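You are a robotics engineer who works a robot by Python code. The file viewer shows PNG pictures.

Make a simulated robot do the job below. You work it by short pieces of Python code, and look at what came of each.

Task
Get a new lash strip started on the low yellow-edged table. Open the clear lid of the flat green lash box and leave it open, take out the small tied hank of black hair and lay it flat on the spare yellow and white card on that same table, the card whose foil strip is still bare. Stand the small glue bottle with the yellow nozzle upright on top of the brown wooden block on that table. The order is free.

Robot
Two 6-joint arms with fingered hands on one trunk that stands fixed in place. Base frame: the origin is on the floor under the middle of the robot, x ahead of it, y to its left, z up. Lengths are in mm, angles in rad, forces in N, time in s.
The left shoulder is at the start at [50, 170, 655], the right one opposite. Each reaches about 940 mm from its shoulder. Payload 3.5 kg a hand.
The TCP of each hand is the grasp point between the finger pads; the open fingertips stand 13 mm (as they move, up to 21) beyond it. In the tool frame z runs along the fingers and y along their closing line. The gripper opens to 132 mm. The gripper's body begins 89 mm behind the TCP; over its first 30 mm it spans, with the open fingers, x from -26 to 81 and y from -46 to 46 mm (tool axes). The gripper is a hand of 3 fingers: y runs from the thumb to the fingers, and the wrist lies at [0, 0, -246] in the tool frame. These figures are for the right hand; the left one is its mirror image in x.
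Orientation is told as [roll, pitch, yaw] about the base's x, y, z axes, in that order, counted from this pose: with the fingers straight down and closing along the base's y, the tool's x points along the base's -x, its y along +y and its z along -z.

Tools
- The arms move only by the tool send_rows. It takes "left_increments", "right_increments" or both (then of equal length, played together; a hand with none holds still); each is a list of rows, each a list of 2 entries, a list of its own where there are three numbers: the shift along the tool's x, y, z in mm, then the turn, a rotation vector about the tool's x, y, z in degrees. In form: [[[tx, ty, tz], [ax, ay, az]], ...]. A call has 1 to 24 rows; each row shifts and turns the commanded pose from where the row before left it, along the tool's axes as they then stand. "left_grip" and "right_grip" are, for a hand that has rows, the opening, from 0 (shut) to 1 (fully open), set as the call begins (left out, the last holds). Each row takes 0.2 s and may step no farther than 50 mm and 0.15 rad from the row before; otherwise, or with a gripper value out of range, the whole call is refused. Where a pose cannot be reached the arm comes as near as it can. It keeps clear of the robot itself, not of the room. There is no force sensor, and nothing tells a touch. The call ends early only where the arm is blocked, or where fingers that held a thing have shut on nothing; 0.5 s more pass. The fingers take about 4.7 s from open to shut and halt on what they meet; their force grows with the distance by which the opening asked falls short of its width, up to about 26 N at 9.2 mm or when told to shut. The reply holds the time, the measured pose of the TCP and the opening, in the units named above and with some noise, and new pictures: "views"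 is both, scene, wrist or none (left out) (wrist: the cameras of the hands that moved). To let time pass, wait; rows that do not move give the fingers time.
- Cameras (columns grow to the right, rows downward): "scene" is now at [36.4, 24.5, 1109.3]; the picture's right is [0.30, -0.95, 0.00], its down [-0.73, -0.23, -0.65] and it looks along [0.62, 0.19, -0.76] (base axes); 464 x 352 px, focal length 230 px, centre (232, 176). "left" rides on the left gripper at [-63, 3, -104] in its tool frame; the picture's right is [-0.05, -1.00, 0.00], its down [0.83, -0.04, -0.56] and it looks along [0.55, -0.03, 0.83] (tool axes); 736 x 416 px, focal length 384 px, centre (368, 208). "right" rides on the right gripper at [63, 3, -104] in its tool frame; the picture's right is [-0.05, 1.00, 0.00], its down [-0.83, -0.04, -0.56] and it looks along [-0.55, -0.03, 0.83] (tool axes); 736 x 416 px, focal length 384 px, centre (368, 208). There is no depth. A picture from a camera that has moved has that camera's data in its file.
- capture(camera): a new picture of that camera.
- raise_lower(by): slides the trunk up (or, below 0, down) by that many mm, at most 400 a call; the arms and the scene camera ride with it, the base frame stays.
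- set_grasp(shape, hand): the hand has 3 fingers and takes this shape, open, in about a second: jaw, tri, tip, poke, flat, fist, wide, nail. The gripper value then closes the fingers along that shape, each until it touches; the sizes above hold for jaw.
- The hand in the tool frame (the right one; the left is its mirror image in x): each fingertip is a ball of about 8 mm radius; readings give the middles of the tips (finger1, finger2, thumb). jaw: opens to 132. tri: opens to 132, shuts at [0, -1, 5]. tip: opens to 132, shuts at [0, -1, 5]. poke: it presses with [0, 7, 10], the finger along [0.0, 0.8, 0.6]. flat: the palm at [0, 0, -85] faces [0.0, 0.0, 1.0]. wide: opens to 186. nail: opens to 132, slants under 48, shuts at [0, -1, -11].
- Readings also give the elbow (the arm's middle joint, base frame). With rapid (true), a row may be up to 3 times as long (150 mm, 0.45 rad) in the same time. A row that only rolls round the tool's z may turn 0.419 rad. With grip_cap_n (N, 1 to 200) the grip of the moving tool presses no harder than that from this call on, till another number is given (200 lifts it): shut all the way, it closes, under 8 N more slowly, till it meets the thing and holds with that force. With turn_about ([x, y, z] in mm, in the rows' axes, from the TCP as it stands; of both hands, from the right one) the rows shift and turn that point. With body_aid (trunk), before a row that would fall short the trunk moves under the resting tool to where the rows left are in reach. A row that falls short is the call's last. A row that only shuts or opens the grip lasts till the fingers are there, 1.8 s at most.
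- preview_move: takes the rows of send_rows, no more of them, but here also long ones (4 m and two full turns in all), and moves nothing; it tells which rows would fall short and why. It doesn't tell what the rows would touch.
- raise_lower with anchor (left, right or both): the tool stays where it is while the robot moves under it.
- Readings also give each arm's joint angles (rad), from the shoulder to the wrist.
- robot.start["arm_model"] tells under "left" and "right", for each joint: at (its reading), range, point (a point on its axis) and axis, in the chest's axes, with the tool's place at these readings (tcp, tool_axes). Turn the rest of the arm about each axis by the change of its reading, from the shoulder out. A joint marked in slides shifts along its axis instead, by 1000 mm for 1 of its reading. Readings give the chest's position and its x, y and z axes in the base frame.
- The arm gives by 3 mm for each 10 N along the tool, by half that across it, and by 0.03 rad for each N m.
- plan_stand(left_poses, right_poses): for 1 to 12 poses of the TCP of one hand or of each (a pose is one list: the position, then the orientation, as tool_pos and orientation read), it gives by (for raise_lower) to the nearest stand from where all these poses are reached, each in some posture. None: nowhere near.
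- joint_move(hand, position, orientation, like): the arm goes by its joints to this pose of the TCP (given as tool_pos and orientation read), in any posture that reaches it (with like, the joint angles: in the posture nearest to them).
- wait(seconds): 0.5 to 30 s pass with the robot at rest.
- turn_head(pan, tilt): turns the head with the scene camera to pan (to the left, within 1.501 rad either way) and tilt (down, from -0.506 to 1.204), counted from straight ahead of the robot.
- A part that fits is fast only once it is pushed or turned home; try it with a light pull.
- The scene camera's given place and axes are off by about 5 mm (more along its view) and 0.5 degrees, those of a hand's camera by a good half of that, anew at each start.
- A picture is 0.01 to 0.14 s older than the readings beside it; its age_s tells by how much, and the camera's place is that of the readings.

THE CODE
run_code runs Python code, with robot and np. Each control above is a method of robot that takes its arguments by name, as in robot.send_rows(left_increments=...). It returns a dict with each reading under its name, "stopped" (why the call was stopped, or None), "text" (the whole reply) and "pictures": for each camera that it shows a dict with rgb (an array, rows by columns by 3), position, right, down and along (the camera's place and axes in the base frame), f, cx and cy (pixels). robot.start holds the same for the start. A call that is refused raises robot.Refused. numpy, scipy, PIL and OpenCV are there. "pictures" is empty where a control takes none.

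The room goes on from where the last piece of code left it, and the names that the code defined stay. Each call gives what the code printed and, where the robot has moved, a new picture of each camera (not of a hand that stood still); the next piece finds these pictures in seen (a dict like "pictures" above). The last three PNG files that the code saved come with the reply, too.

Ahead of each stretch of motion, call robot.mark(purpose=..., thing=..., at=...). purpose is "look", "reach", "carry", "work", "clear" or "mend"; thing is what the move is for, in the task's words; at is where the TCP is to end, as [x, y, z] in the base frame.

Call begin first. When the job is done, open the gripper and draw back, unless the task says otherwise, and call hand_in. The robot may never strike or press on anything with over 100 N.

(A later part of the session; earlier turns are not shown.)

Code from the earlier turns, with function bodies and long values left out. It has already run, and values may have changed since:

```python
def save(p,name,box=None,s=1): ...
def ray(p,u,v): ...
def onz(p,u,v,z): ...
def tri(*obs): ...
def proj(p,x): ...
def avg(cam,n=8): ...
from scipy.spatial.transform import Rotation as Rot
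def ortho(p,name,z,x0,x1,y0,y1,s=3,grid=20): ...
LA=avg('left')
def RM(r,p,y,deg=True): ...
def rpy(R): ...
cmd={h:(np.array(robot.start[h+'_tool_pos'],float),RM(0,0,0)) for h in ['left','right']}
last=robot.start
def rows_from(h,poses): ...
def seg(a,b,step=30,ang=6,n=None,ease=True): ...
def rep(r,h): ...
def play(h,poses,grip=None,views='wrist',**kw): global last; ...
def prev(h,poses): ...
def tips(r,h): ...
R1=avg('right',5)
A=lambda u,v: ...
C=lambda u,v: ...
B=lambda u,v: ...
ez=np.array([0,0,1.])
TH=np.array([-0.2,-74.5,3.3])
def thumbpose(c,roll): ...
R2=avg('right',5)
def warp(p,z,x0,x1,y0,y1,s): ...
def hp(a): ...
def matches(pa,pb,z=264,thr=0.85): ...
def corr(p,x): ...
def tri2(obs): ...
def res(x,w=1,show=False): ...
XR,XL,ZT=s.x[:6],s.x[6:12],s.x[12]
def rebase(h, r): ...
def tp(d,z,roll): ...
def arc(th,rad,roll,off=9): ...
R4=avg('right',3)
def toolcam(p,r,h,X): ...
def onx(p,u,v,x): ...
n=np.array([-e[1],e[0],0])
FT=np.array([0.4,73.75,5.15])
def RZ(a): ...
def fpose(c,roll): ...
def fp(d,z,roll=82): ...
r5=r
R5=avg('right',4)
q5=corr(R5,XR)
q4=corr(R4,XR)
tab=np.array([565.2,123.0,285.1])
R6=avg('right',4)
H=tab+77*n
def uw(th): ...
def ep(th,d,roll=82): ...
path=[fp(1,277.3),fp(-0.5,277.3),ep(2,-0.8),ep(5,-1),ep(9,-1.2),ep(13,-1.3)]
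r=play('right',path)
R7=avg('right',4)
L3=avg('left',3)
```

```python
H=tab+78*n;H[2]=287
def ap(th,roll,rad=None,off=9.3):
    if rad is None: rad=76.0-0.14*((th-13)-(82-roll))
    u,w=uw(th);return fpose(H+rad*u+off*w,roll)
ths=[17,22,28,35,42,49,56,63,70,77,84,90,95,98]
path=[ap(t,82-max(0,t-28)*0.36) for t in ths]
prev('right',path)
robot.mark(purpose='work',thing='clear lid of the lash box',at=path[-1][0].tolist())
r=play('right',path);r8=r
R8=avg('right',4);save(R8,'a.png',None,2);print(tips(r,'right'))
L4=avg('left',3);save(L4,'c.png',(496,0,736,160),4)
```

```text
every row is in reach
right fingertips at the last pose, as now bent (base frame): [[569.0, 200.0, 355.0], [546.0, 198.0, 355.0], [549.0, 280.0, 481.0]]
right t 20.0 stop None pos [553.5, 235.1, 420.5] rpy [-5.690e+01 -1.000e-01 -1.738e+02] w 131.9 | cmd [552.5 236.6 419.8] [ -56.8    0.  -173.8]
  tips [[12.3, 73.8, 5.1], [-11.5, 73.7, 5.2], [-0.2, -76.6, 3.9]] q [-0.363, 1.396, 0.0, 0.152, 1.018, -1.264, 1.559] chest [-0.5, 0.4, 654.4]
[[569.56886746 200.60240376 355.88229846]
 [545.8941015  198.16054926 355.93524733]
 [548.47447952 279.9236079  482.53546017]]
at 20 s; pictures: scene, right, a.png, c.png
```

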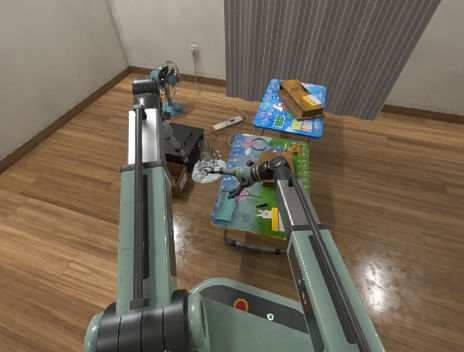

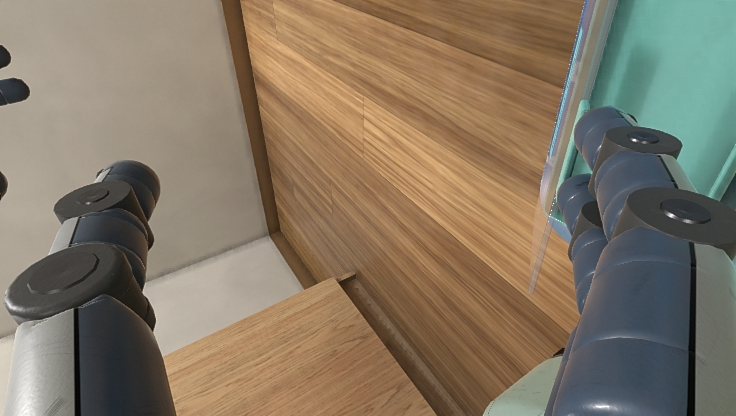

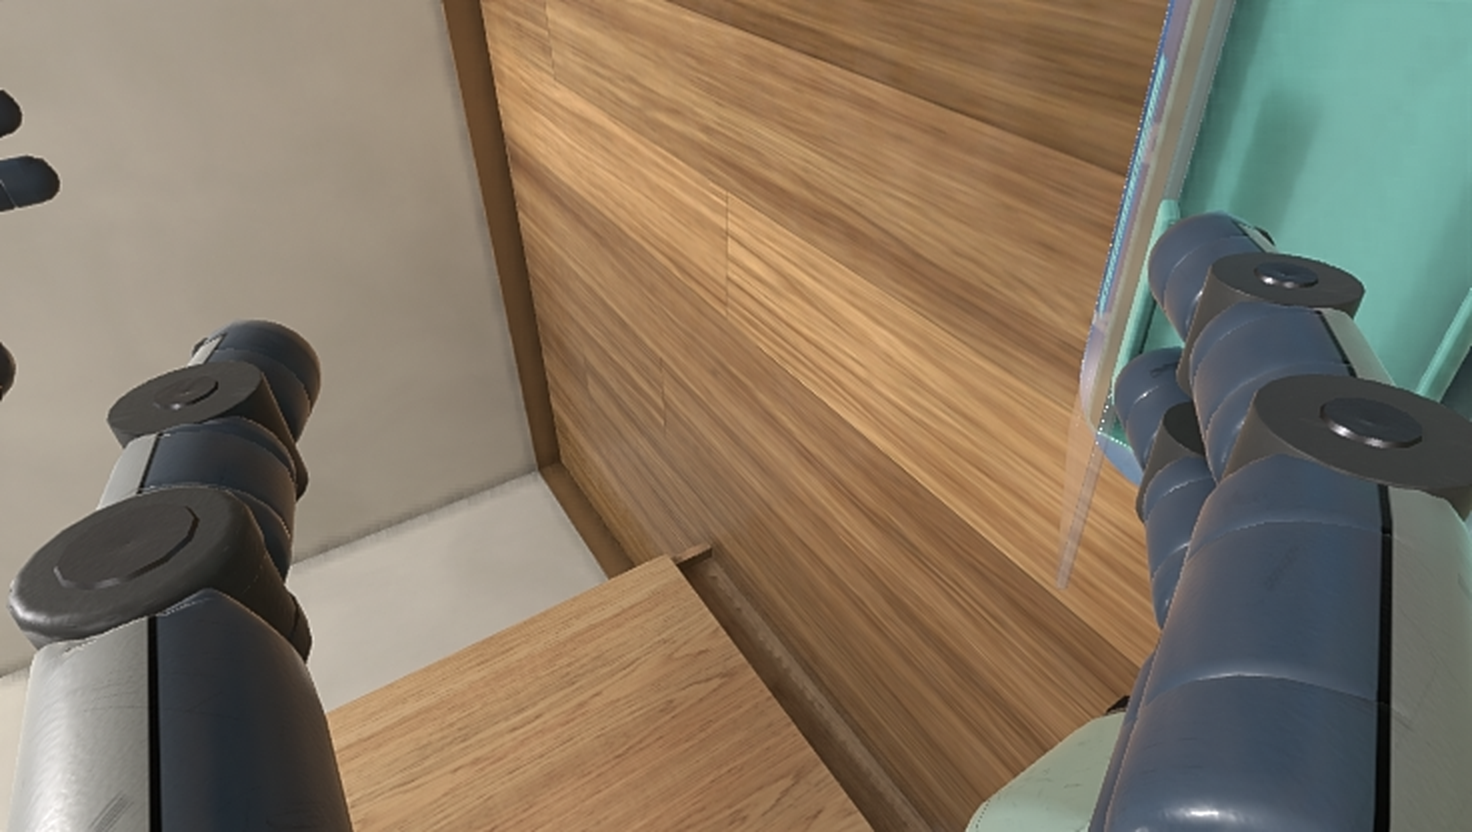

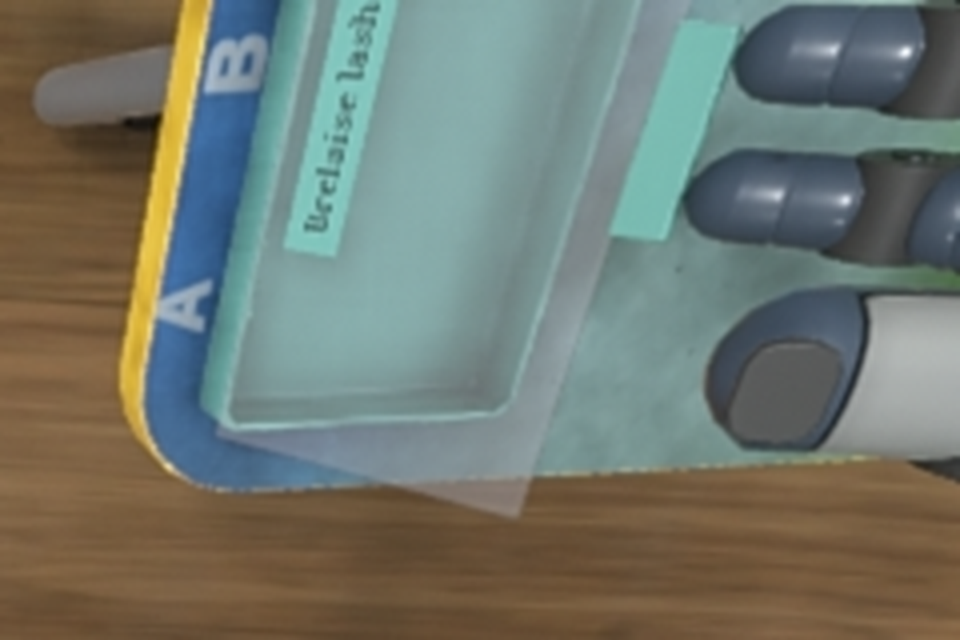

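```python
ql=corr(L4,XL);q8=corr(R8,XR)
D=lambda u,v:(ql,496+u/4,v/4)
print('lid free near corner',tri(D(520,519),(q8,1061/2,589/2)))
print('hinge near corner',onz(*D(218,433),287.2),'orig',onz(corr(LA,XL),596+127/8,841/8,287.2))
print('front near rim',onz(*D(508,412),286),'front far',onz(*D(640,2),286),'back rim',onz(*D(226,415),286),onz(*D(308,2),286))
print('back foot',onz(*D(201,403),269.5),onz(*D(279,2),269.5))
print('table edge',onz(*D(140,390),269.5),onz(*D(208,2),269.5))
for z in (345,350,355):print('tab',z,onz(*D(666,241),z),onz(*D(738,27),z))
print([((proj(ql,t)-[496,0])*4).round(0) for t in tips(r8,'right')])
S2=avg('scene');save(S2,'s.png',(190,140,320,250),8)
save(R8,'a.png',(510,60,650,310),4)
```

```text
lid free near corner (array([479.7, 203.8, 344.7]), [0.2, 0.2])
hinge near corner [476.18222828 243.77385421 287.2       ] orig [482.25832246 185.73978153 287.2       ]
front near rim [484.53498628 175.19624955 286.        ] front far [571.09018443 184.49471705 286.        ] back rim [480.25665736 242.65116877 286.        ] [567.38975663 253.71397212 286.        ]
back foot [477.80877812 241.44207759 269.5       ] [565.90552484 252.09689159 269.5       ]
table edge [480.23884471 257.63788701 269.5       ] [565.07885998 267.56027262 269.5       ]
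tab 345 [535.90391442 200.43584399 345.        ] [571.71558326 205.08671059 345.        ]
tab 350 [536.83987841 204.19061713 350.        ] [572.05926846 208.7645644  350.        ]
tab 355 [537.7758424  207.94539027 355.        ] [572.40295366 212.44241821 355.        ]
[array([801.,  51.]), array([744., 198.]), array([822., 380.])]
at 20 s; pictures: s.png, a.png
```

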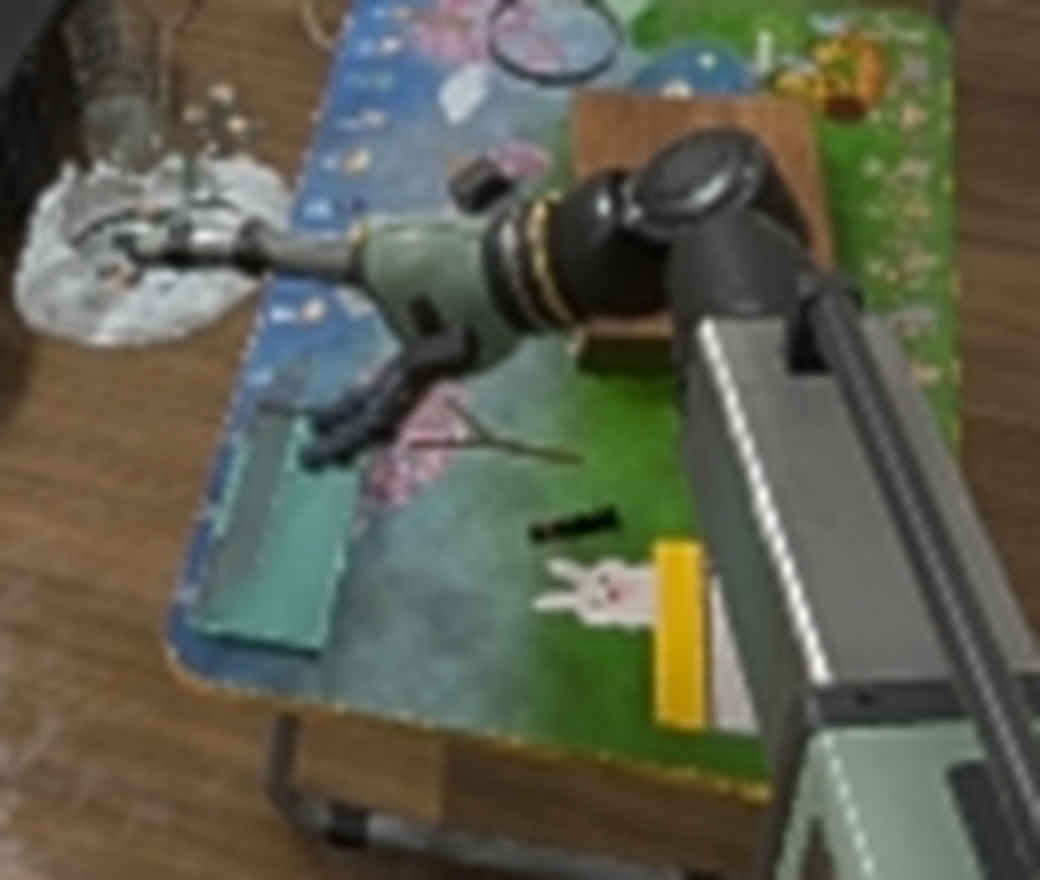

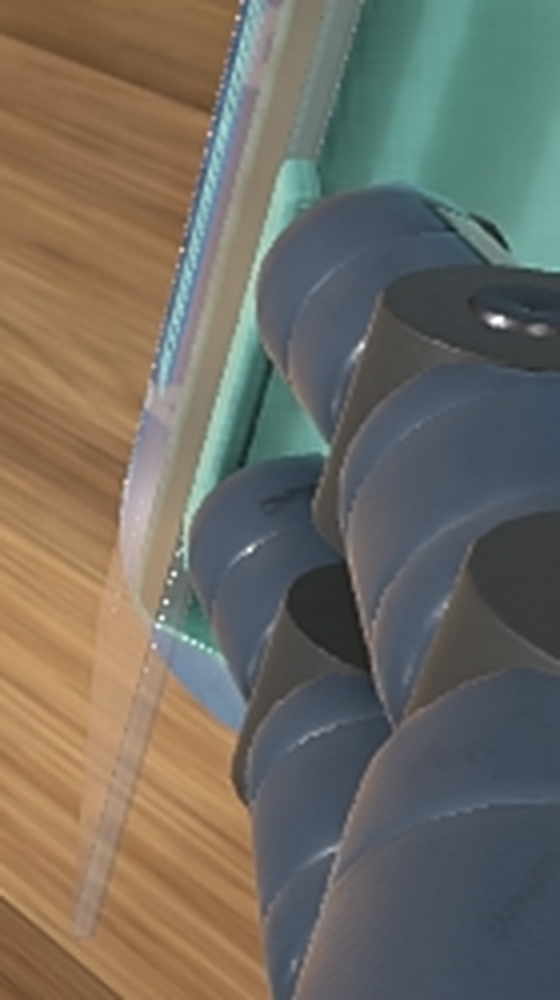

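```python
yaw=6.8
e=np.array([np.cos(np.radians(yaw)),np.sin(np.radians(yaw)),0]);n=np.array([-e[1],e[0],0])
H=np.array([549.4,252.6,0.])
def N(a,z): return H+a*n+z*ez
THL=np.array([-0.3,-74.7,3.5])
def lp(a,z,roll=-25):
    R=RM(roll,0,yaw);return (N(a,z)-R@THL,R)
def play2(pl,pr,gl=None,gr=None,views='wrist',**kw):
    global last
    a={'left_increments':rows_from('left',pl),'right_increments':rows_from('right',pr)}
    if gl is not None:a['left_grip']=gl
    if gr is not None:a['right_grip']=gr
    r=robot.send_rows(**a,views=views,**kw);cmd['left']=pl[-1];cmd['right']=pr[-1];last=r;rep(r,'left');rep(r,'right')
    if r['stopped']: print(r['text'])
    return r
def prev2(pl,pr): print(robot.preview_move(left_increments=rows_from('left',pl),right_increments=rows_from('right',pr))['text'])
c=cmd['right'][0]+cmd['right'][1]@FT;print((c-H)@n,(c-H)@e,c[2])
pr=[fpose(N(a,z)+0.5*e,ro) for a,z,ro in [(-55.5,355.5,57.5),(-58,354,58.5),(-60,352,60),(-61,349,61.5),(-60.5,346,63),(-59.5,343,64.5),(-58,340.5,66),(-56,338.5,67.5),(-54,337,69),(-52,336.3,70),(-50.5,336,70)]]
pl=seg(cmd['left'],lp(24,286),n=11)
print(np.abs(np.array(rows_from('left',pl))).max(0));print([(p+R@THL).round(0).tolist() for p,R in pl])
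prev2(pl,pr)
```

```text
-52.36089501041062 1.1626204897987638 355.26415879178353
[[ 0.825   5.854  33.286 ]
 [ 2.8329  0.1683  0.7592]]
[[529.0, 345.0, 523.0], [530.0, 339.0, 504.0], [532.0, 332.0, 480.0], [534.0, 324.0, 454.0], [536.0, 315.0, 426.0], [538.0, 307.0, 398.0], [540.0, 299.0, 370.0], [542.0, 292.0, 343.0], [544.0, 285.0, 320.0], [546.0, 280.0, 300.0], [547.0, 276.0, 286.0]]
every row is in reach
left fingertips at the last pose, as now bent (base frame): [[543.0, 411.0, 222.0], [519.0, 408.0, 222.0], [547.0, 275.0, 286.0]]
right fingertips at the last pose, as now bent (base frame): [[569.0, 202.0, 336.0], [545.0, 199.0, 336.0], [551.0, 251.0, 477.0]]
at 20 s; pictures: scene
```

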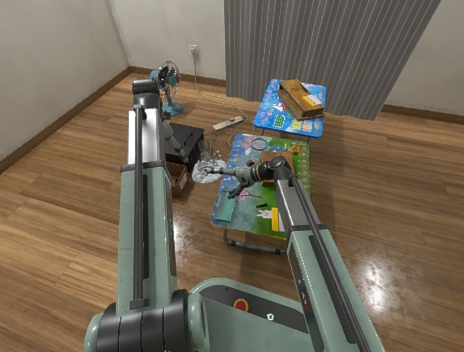

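```python
robot.mark(purpose='mend',thing='flat green lash box',at=pl[-1][0].tolist())
r=play2(pl,pr);r9=r
L5=avg('left',4);R9=avg('right',3);save(L5,'c.png',None,2);print(tips(r,'left'),tips(r,'right'))
q=corr(L5,XL);print([(proj(q,P)*2).round(0) for P in [(476.2,243.8,287.2),N(-1.5,269.5),*tips(r,'left')]])
```

```text
left t 23.4 stop None pos [538.8, 345.3, 257.9] rpy [-25.2  -0.2   6.6] w 131.6 | cmd [538.1 345.1 257.6] [-25.    0.    6.8]
  tips [[-11.4, 73.4, 5.2], [12.2, 73.7, 5.0], [-0.3, -74.7, 3.5]] q [0.529, 1.267, 0.0, 0.159, 0.401, -1.461, 1.072] chest [-0.5, 0.3, 654.4]
right t 23.4 stop None pos [553.8, 221.2, 407.4] rpy [ -70.1   -0.2 -173.5] w 131.9 | cmd [553.1 222.7 407.1] [ -70.     0.  -173.2]
  tips [[12.3, 73.8, 5.1], [-11.5, 73.7, 5.2], [-0.2, -76.6, 3.9]] q [-0.295, 1.285, 0.0, 0.159, 1.278, -1.312, 1.358] chest [-0.5, 0.3, 654.4]
[[542.86149178 410.42603768 222.02990799]
 [519.37640677 408.07221449 222.01263294]
 [546.94233348 276.6766801  286.48272855]] [[568.02670861 202.32051563 336.23184819]
 [544.36344213 199.77380125 336.38697737]
 [550.53697831 250.79460502 478.08466625]]
[array([1136.,  644.]), array([1194.,  324.]), array([263., 279.]), array([300., 407.]), array([1179.,  389.])]
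at 23 s; pictures: scene, right, left, c.png
```

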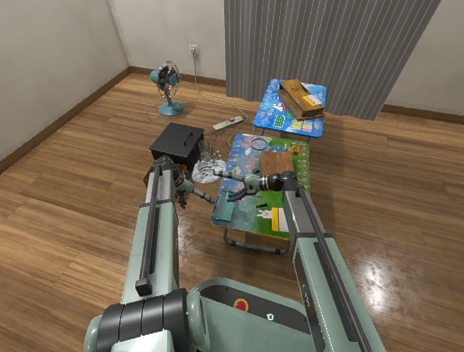

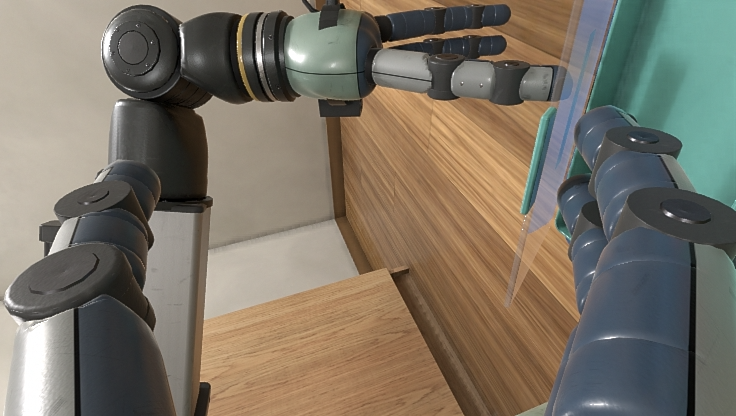

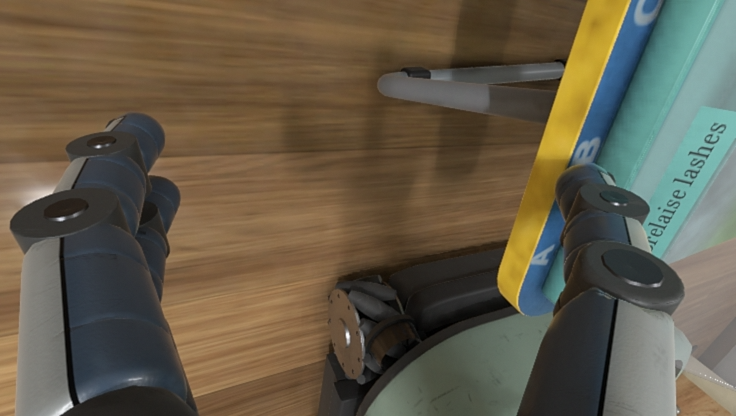

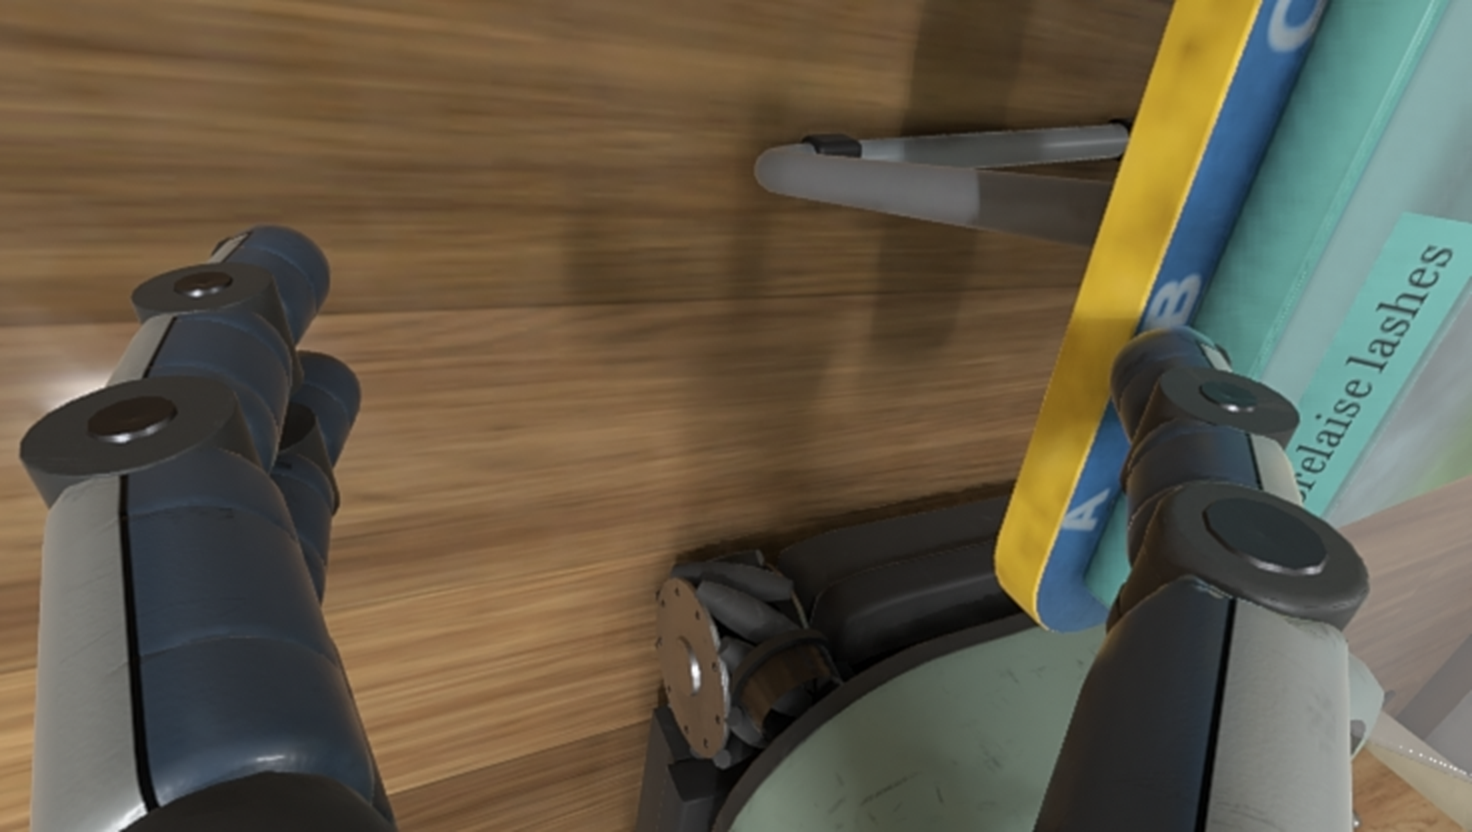

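```python
TT=np.linspace(55,130,76);RAD=66.5-0.136*(TT-55);tr=np.radians(TT)
NH=-50+RAD*np.cos(tr)+9*np.sin(tr);ZB=287+RAD*np.sin(tr)-9*np.cos(tr)
def zb(nh): return np.interp(-nh,-NH,ZB)
nhs=[9,3,-1,-5,-9,-13,-17,-21,-25,-29,-33,-37,-40]
pl=[lp(a+8,z) for a,z in zip(nhs,[282.5]+[280.8]*12)]
pr=[fpose(N(-50,zb(a))+0.5*e,70) for a in nhs]
robot.mark(purpose='work',thing='clear lid of the lash box',at=pl[-1][0].tolist())
r=play2(pl,pr);r10=r
L6=avg('left',4);R10=avg('right',3);save(L6,'c.png',(400,0,736,416),2.5)
S2=avg('scene');save(S2,'s.png',(190,140,320,250),7)
```

```text
left t 26.3 stop None pos [545.9, 289.9, 253.0] rpy [-25.2  -0.2   6.6] w 131.6 | cmd [544.7 289.5 252.4] [-25.    0.    6.8]
  tips [[-11.4, 73.4, 5.2], [12.2, 73.7, 5.0], [-0.3, -74.7, 3.5]] q [0.433, 1.248, 0.0, 0.141, 0.421, -1.407, 1.148] chest [-0.5, 0.3, 654.4]
right t 26.3 stop None pos [554.2, 220.9, 419.7] rpy [ -70.    -0.2 -173.4] w 131.9 | cmd [553.  223.2 419.8] [ -70.     0.  -173.2]
  tips [[12.3, 73.8, 5.1], [-11.5, 73.7, 5.2], [-0.2, -76.6, 3.9]] q [-0.297, 1.306, 0.0, 0.155, 1.272, -1.316, 1.379] chest [-0.5, 0.3, 654.4]
at 26 s; pictures: scene, right, left, c.png, s.png
```

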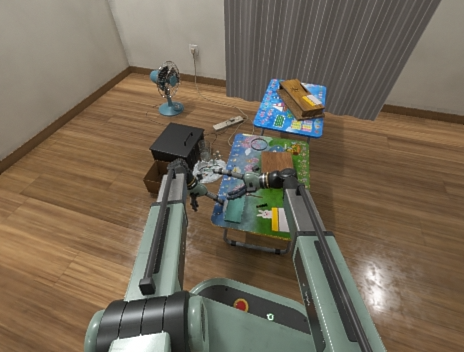

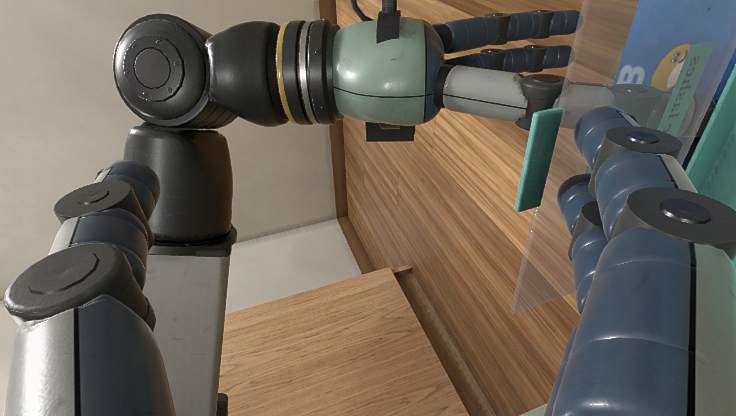

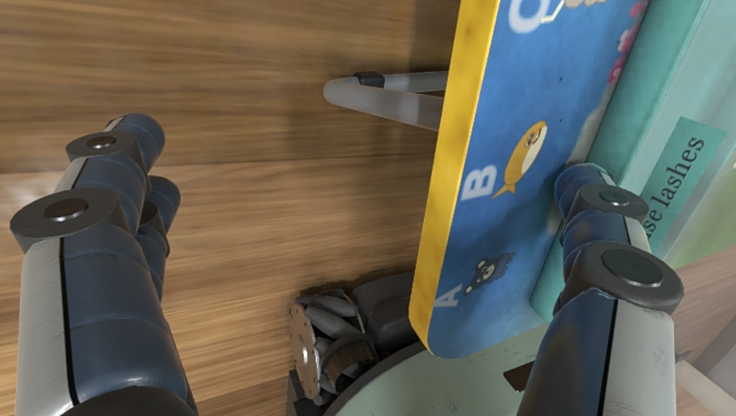

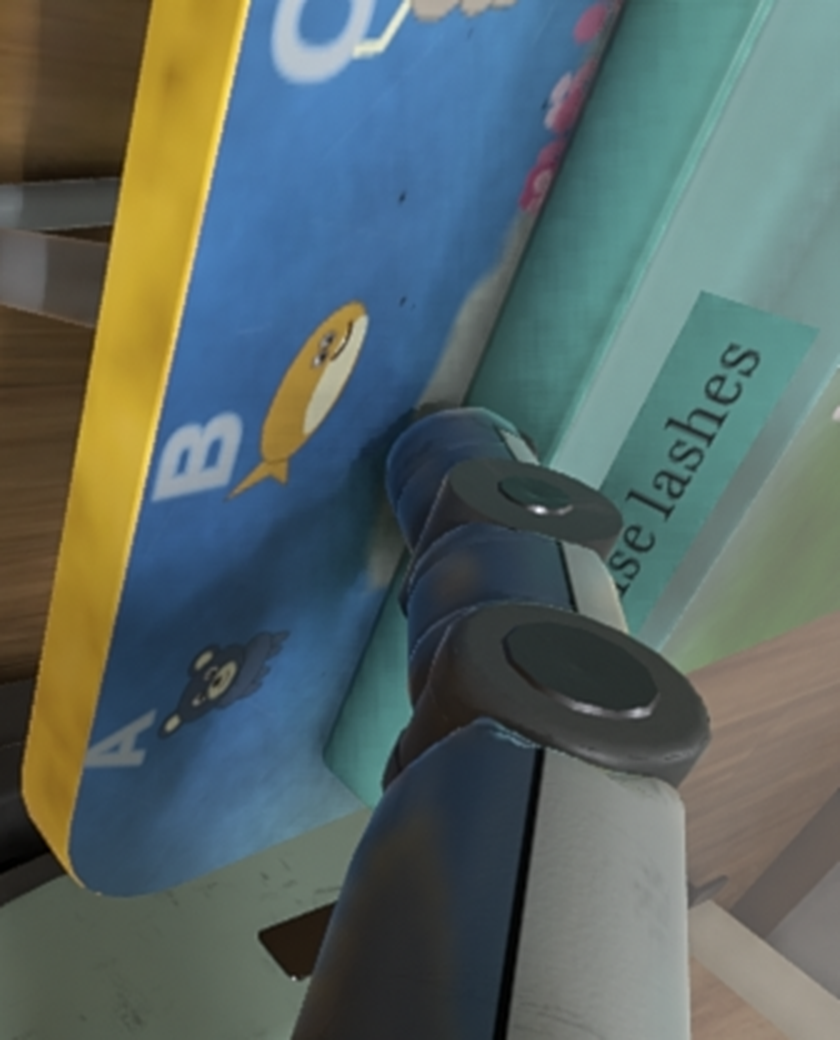

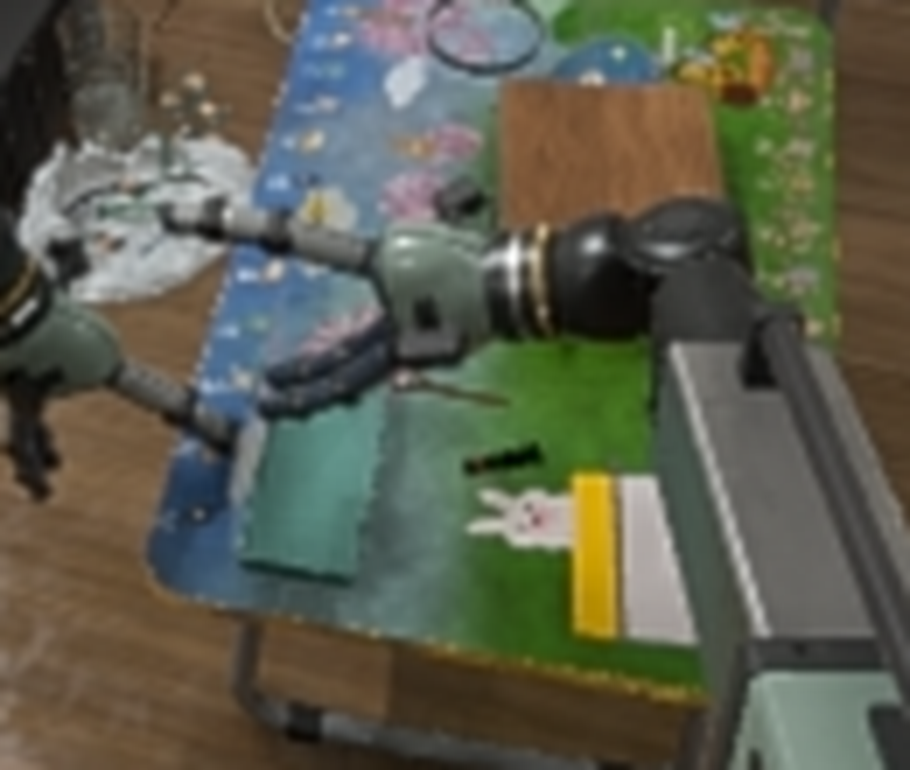

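```python
nhs=[-43,-46,-49,-52,-55,-57]
pl=[lp(a+8,280.5) for a in nhs]
pr=[fpose(N(-50+0.3*(i+1),zb(a))+0.5*e,70) for i,a in enumerate(nhs)]
robot.mark(purpose='work',thing='clear lid of the lash box',at=pl[-1][0].tolist())
r=play2(pl,pr);r11=r
L7=avg('left',4);R11=avg('right',3);save(L7,'c.png',(400,0,736,416),2.5);save(R11,'a.png',(400,0,736,416),2.5)
S2=avg('scene');save(S2,'s.png',(190,140,320,250),7)
```

```text
left t 27.9 stop None pos [548.1, 272.4, 252.3] rpy [-25.2  -0.2   6.6] w 131.6 | cmd [546.7 272.6 252.1] [-25.    0.    6.8]
  tips [[-11.4, 73.4, 5.2], [12.2, 73.7, 5.0], [-0.3, -74.7, 3.5]] q [0.401, 1.244, 0.0, 0.136, 0.426, -1.393, 1.175] chest [-0.5, 0.3, 654.4]
right t 27.9 stop None pos [553.8, 223.0, 418.8] rpy [ -70.1   -0.2 -173.5] w 131.9 | cmd [552.8 225.  418. ] [ -70.     0.  -173.2]
  tips [[12.3, 73.8, 5.1], [-11.5, 73.7, 5.2], [-0.2, -76.6, 3.9]] q [-0.298, 1.304, 0.0, 0.155, 1.272, -1.314, 1.379] chest [-0.5, 0.3, 654.4]
at 28 s; pictures: scene, left, c.png, a.png, s.png
```

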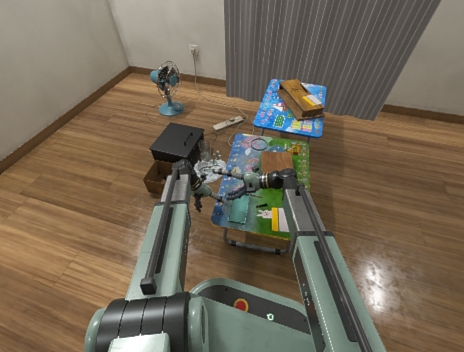

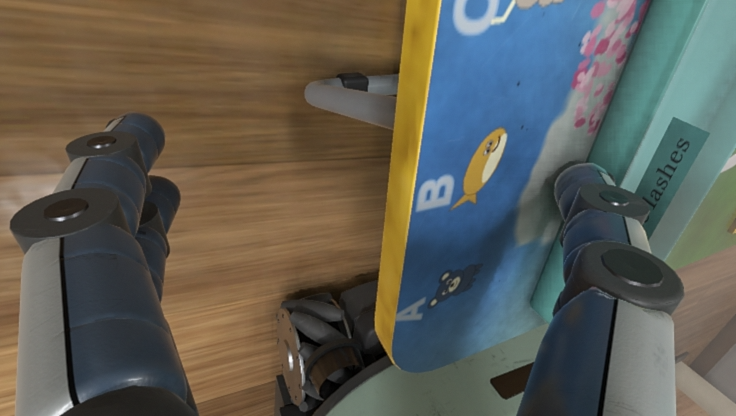

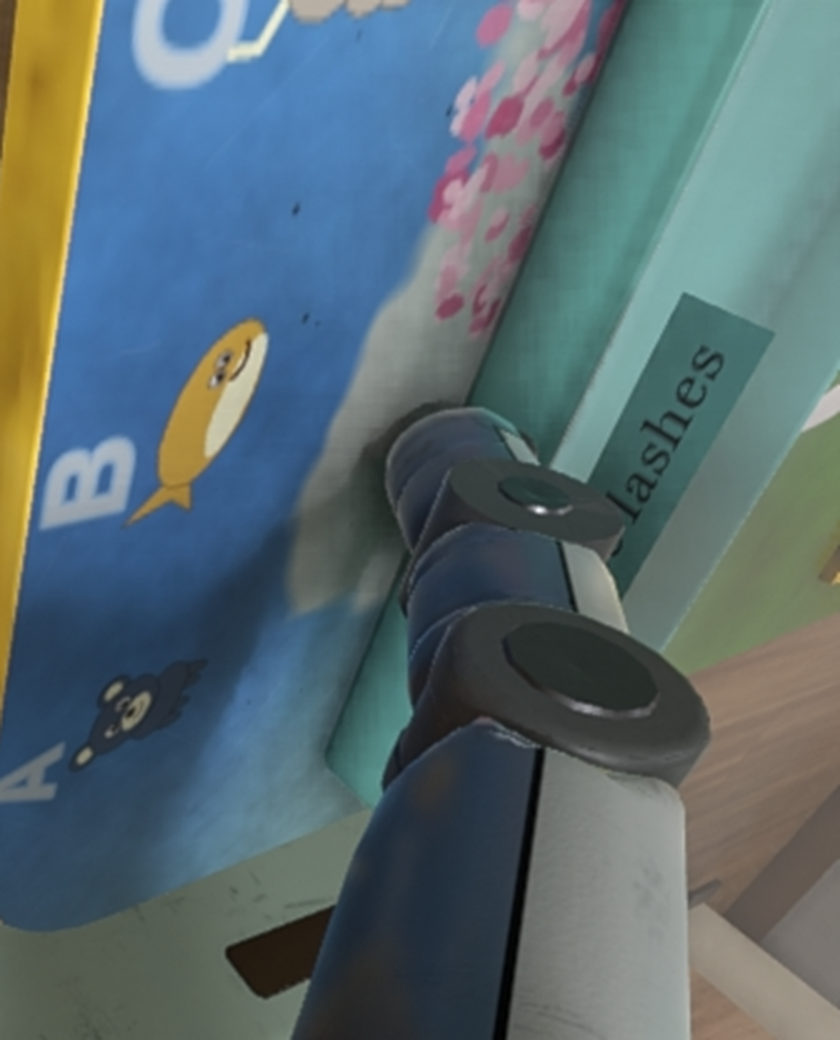

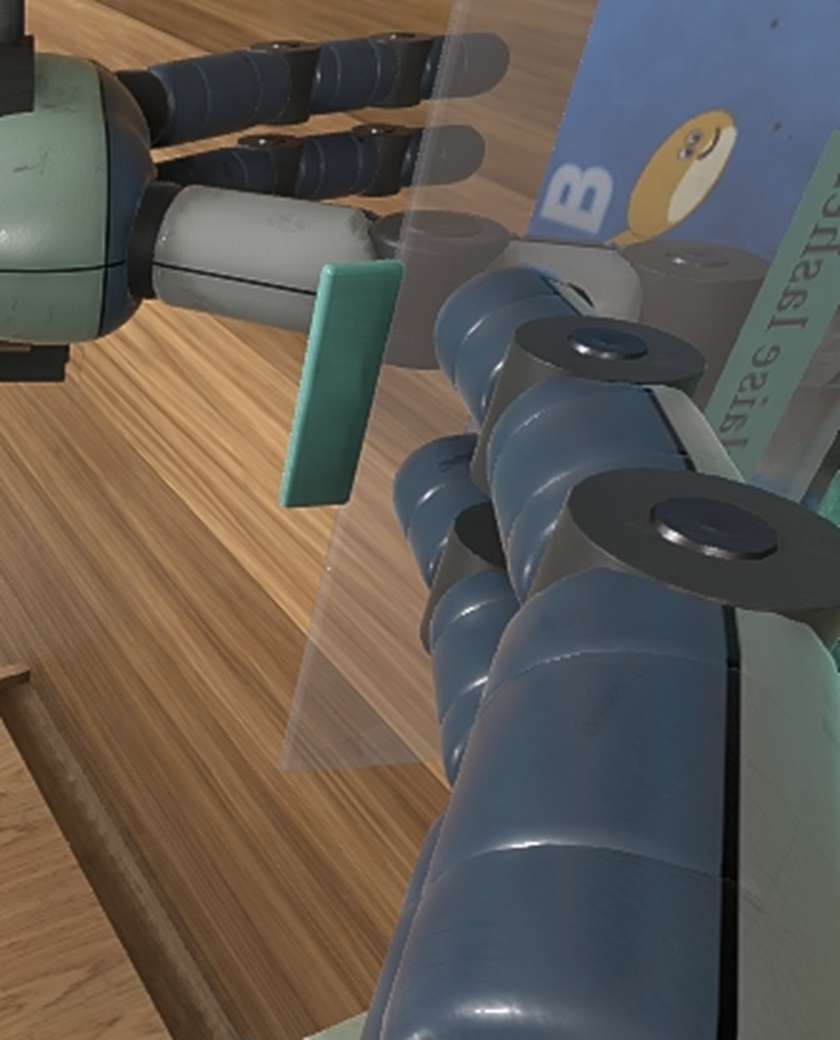

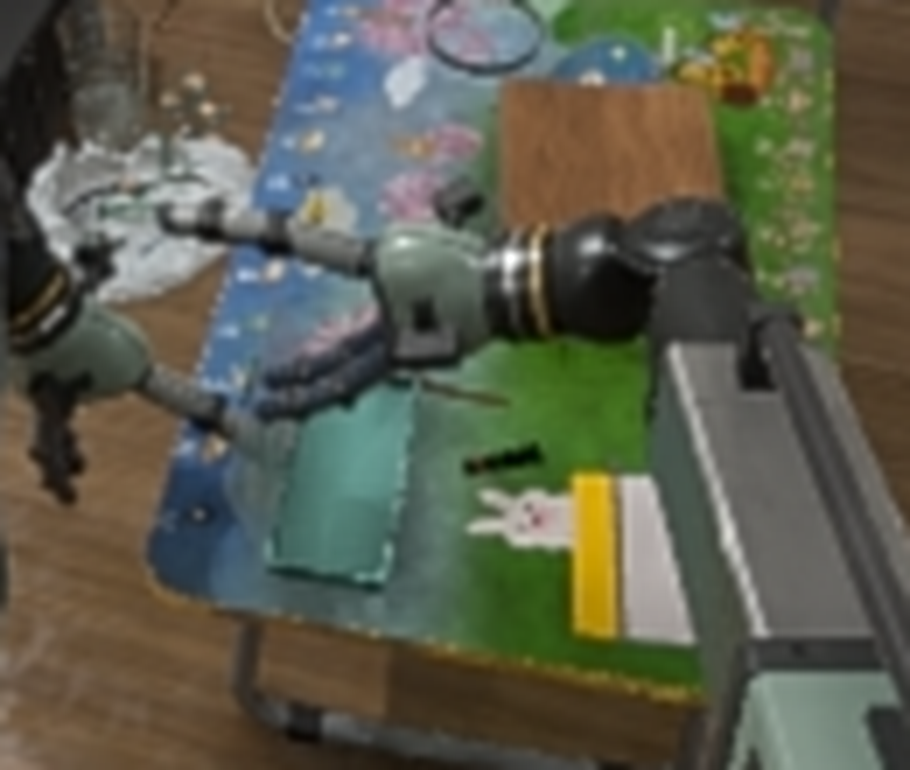

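```python
save(R5,'a.png',(666,85,736,175),10)
save(R1,'b.png',(260,140,345,210),12)
save(R2,'c.png',(320,275,420,355),10)
```

```text
at 28 s; pictures: a.png, b.png, c.png
```

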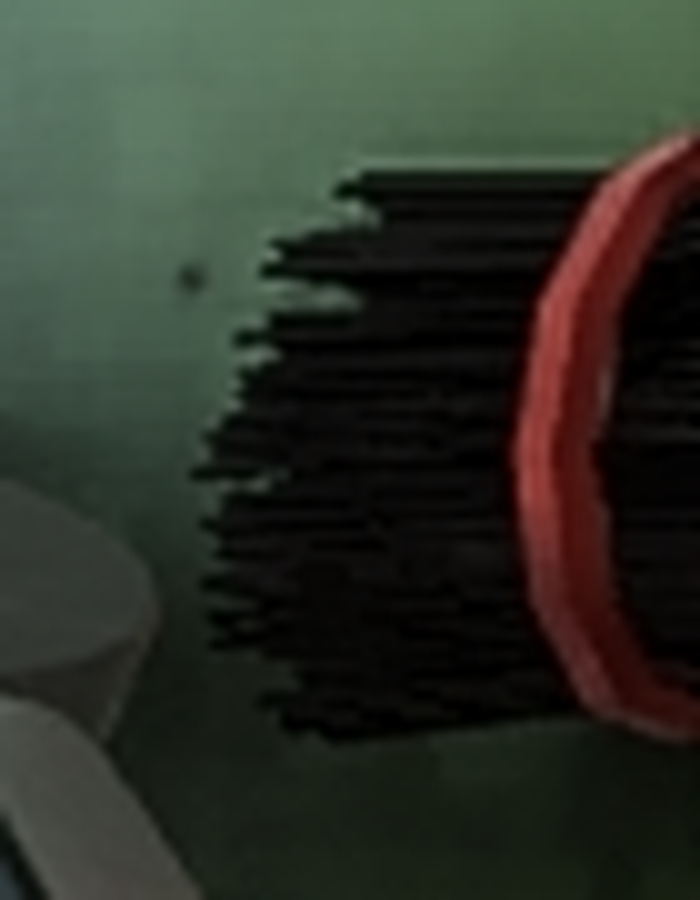

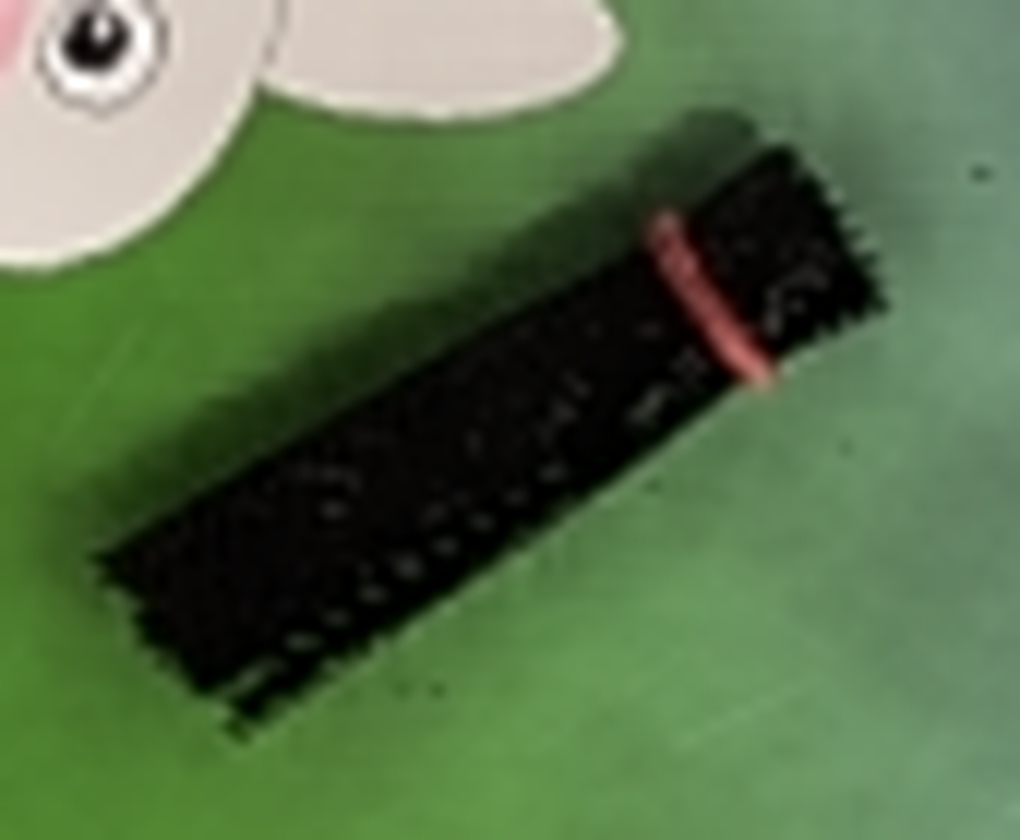

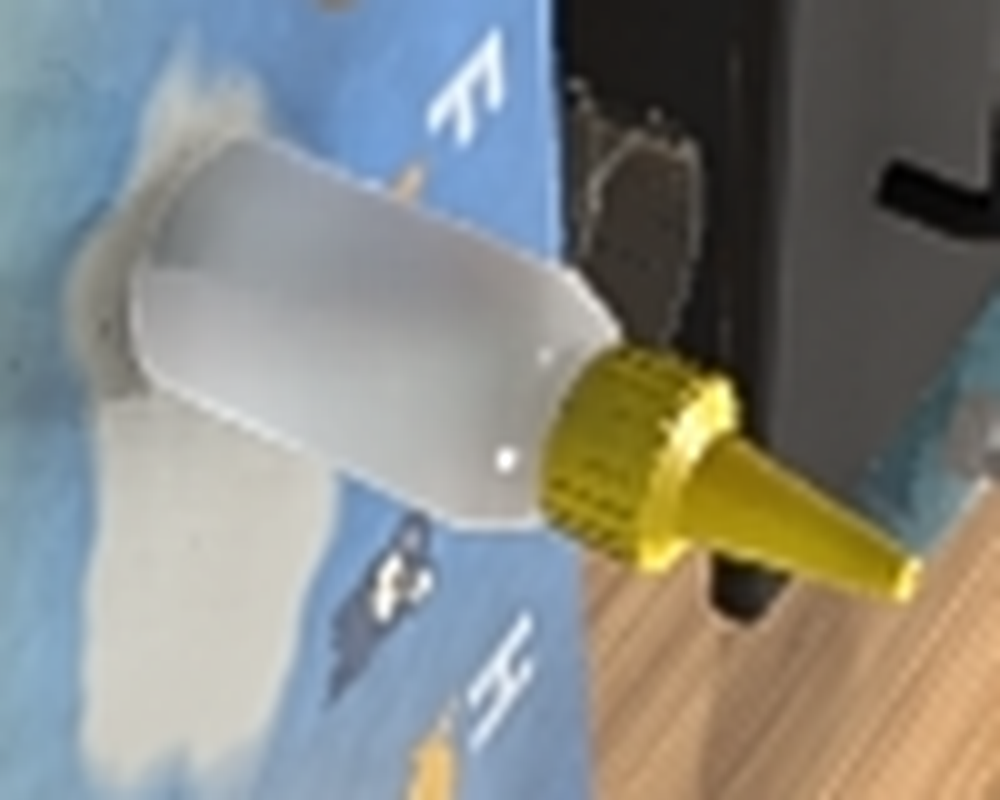

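```python
q1=corr(R1,XR);q2=corr(R2,XR)
print('tie top',tri((q5,666+55.5,85+45),(q1,260+715/12,140+322/12)),'dot',tri((q5,666+19.2,85+27.8),(q1,260+981/12,140+173/12)))
Cc=lambda u,v:(q2,320+u/10,275+v/10)
print('base',onz(*Cc(205,262),269.5),onz(q1,430+34.2,245+29.2,269.5))
def hgt(p,u,v,c):
    o,d=ray(p,u,v);t=((np.array(c)-o[:2])@d[:2])/(d[:2]@d[:2]);P=o+d*t;return P.round(1),round(np.linalg.norm(P[:2]-c),1)
for uv in [(570,270),(452,523),(625,345),(727,380),(645,570),(908,580)]:print(uv,hgt(*Cc(*uv),[729.5,229.7]))
BOT=np.array([729.3,229.6]);HK=np.array([600.5,68.5])
def blend(h,via,Rend,n_,r0=0,r1=1):
    # Bezier through control points, rotation eased between r0..r1
    from math import comb
    p,R=cmd[h];Pts=[p]+[np.array(v,float) for v in via];m=len(Pts)-1
    rv=Rot.from_matrix(R.T@Rend).as_rotvec();out=[]
    for i in range(1,n_+1):
        t=i/n_;t=0.5*t+0.5*(3*t*t-2*t**3)
        out.append((sum(comb(m,k)*t**k*(1-t)**(m-k)*Pts[k] for k in range(m+1)),R@Rot.from_rotvec(rv*np.clip((t-r0)/(r1-r0),0,1)).as_matrix()))
    return out
RB=RM(0,-10,5)
pl=blend('left',[[540,350,290],[560,330,470],[716,228.5,372]],RB,20,0.1,1)
RH=RM(0,0,124)
pr=blend('right',[[560,160,420],[600,70,410],[HK[0],HK[1],335]],RH,20,0.08,0.95)
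for a,b in zip(pl,pr):print((a[0]+a[1]@THL).round(0),(a[0]+a[1]@FT).round(0),(a[0]+a[1]@[0,0,-246]).round(0),'|',(b[0]+b[1]@TH).round(0),(b[0]+b[1]@FT).round(0),(b[0]+b[1]@[0,0,-246]).round(0))
print(np.linalg.norm(np.array(rows_from('right',pr)),axis=2).max(0))
prev2(pl,pr)
```

```text
tie top (array([592.1,  81.6, 277.3]), [0.2, 0.2]) dot (array([587. ,  99.6, 268.7]), [0.4, 0.4])
base [732.64207285 231.03918942 269.5       ] [731.97895616 230.65037179 269.5       ]
(570, 270) (array([722.5, 237.3, 301.1]), np.float64(10.4))
(452, 523) (array([736.4, 221.1, 300.5]), np.float64(11.0))
(625, 345) (array([724.9, 234.8, 307.8]), np.float64(6.8))
(727, 380) (array([724.4, 235.3, 316.6]), np.float64(7.6))
(645, 570) (array([734.5, 223.6, 316.4]), np.float64(7.9))
(908, 580) (array([729.7, 229.5, 335.6]), np.float64(0.3))
[555. 210. 284.] [538. 343. 220.] [534. 382. 479.] | [550. 248. 487.] [556. 199. 347.] [581. -10. 502.]
[554. 218. 289.] [538. 350. 225.] [533. 390. 484.] | [551. 241. 487.] [557. 192. 347.] [582. -17. 502.]
[554. 225. 297.] [538. 358. 233.] [533. 396. 492.] | [554. 234. 486.] [557. 181. 348.] [578. -24. 510.]
[554. 232. 304.] [538. 366. 244.] [532. 399. 503.] | [560. 229. 484.] [556. 167. 349.] [572. -28. 523.]
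[555. 238. 314.] [539. 374. 257.] [531. 399. 517.] | [567. 222. 481.] [555. 152. 351.] [566. -32. 537.]
[557. 243. 326.] [541. 380. 272.] [531. 399. 533.] | [574. 215. 476.] [554. 136. 352.] [560. -34. 551.]
[560. 246. 338.] [545. 385. 288.] [532. 396. 550.] | [583. 206. 471.] [552. 120. 354.] [556. -35. 565.]
[564. 248. 352.] [549. 388. 306.] [535. 391. 567.] | [592. 197. 464.] [551. 104. 356.] [554. -33. 579.]
[570. 247. 365.] [556. 389. 323.] [539. 384. 585.] | [601. 187. 456.] [550.  89. 357.] [553. -30. 591.]
[578. 245. 378.] [564. 388. 340.] [545. 374. 601.] | [610. 177. 446.] [549.  74. 358.] [553. -24. 601.]
[588. 240. 389.] [574. 384. 356.] [553. 363. 616.] | [620. 167. 436.] [548.  62. 359.] [556. -17. 608.]
[599. 234. 397.] [586. 379. 368.] [562. 350. 628.] | [628. 157. 424.] [547.  51. 359.] [559.  -8. 613.]
[613. 226. 403.] [599. 372. 379.] [574. 334. 636.] | [636. 147. 411.] [546.  42. 358.] [564.   3. 616.]
[628. 216. 405.] [614. 363. 385.] [587. 318. 642.] | [643. 138. 398.] [545.  35. 356.] [571.  15. 616.]
[644. 206. 405.] [631. 353. 388.] [601. 301. 643.] | [649. 130. 385.] [544.  31. 353.] [577.  28. 613.]
[661. 195. 401.] [648. 342. 388.] [617. 284. 642.] | [654. 123. 371.] [542.  28. 350.] [584.  41. 608.]
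[678. 183. 395.] [665. 331. 385.] [632. 267. 637.] | [658. 117. 359.] [541.  27. 346.] [591.  53. 602.]
[695. 173. 386.] [682. 320. 380.] [647. 251. 630.] | [661. 113. 347.] [540.  27. 342.] [598.  65. 595.]
[710. 163. 377.] [697. 310. 374.] [661. 237. 622.] | [662. 111. 338.] [539.  27. 336.] [600.  69. 587.]
[723. 154. 369.] [710. 302. 367.] [673. 225. 614.] | [662. 110. 332.] [540.  27. 330.] [600.  68. 581.]
[13.30322329  6.54409697]
every row is in reach
left fingertips at the last pose, as now bent (base frame): [[723.0, 303.0, 370.0], [699.0, 301.0, 365.0], [724.0, 153.0, 368.0]]
right fingertips at the last pose, as now bent (base frame): [[547.0, 15.0, 330.0], [534.0, 35.0, 330.0], [665.0, 109.0, 331.0]]
at 28 s; pictures: scene
```

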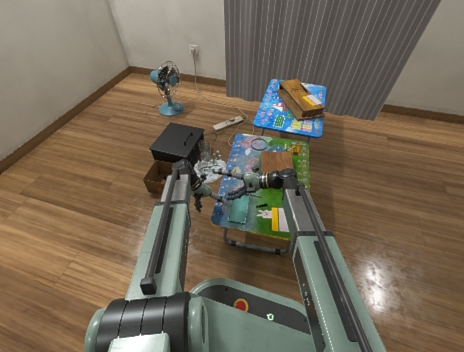

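```python
robot.mark(purpose='clear',thing='flat green lash box',at=pr[4][0].tolist())
r=play2(pl[:5],pr[:5],gl=0.75,views='none')
r=robot.set_grasp(shape='nail',hand='right');rep(r,'right')
robot.mark(purpose='reach',thing='tied hank of black hair',at=pr[-1][0].tolist())
r=play2(pl[5:],pr[5:],gl=0.42,gr=0.2);r12=r
L8=avg('left',4);R12=avg('right',4);save(R12,'a.png',None,2);save(L8,'c.png',None,2)
S2=avg('scene');save(S2,'s.png',(190,140,320,250),7)
```

```text
left t 29.6 stop None pos [548.4, 307.4, 290.1] rpy [-22.3  -1.1   7.1] w 97.1 | cmd [546.8 307.8 289.3] [-22.2  -1.2   6.8]
  tips [[-11.9, 57.8, 4.4], [12.3, 57.8, 5.0], [-0.2, -59.3, 3.9]] q [0.445, 1.321, 0.0, 0.131, 0.379, -1.442, 1.171] chest [-0.5, 0.3, 654.4]
right t 29.6 stop None pos [562.3, 182.7, 417.0] rpy [-60.7  -4.8 178.8] w 131.9 | cmd [560.6 183.2 417.3] [-60.8  -4.8 178.7]
  tips [[12.3, 73.8, 5.1], [-11.5, 73.7, 5.2], [-0.2, -76.6, 3.9]] q [-0.258, 1.354, 0.0, 0.127, 1.101, -1.262, 1.585] chest [-0.5, 0.3, 654.4]
right t 30.5 stop None pos [562.4, 182.7, 417.1] rpy [-60.8  -4.8 178.8] w 131.9 | cmd [560.6 183.2 417.3] [-60.8  -4.8 178.7]
  tips [[12.3, 73.8, 5.1], [-11.5, 73.7, 5.2], [-0.2, -76.6, 3.9]] q [-0.258, 1.354, 0.0, 0.127, 1.101, -1.262, 1.583] chest [-0.5, 0.3, 654.4]
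left t 33.9 stop None pos [715.6, 228.3, 372.7] rpy [-0.2 -9.7  4.8] w 55.5 | cmd [716.  228.5 372. ] [  0. -10.   5.]
  tips [[-12.2, 36.1, 4.8], [12.0, 35.5, 5.4], [0.5, -37.4, 4.4]] q [0.087, 1.51, 0.0, 0.208, 0.003, -1.34, 1.566] chest [-0.4, 0.2, 654.4]
right t 33.9 stop None pos [600.7, 66.6, 336.6] rpy [-2.000e-01  1.000e-01  1.239e+02] w 26.6 | cmd [600.5  68.5 335. ] [ -0.   0. 124.]
  tips [[12.8, 20.5, -11.0], [-12.3, 21.2, -11.0], [-0.3, -21.0, -12.3]] q [-0.407, 1.45, 0.0, 0.183, 0.0, -1.447, 2.957] chest [-0.4, 0.2, 654.4]
at 34 s; pictures: scene, right, left, a.png, c.png, s.png
```

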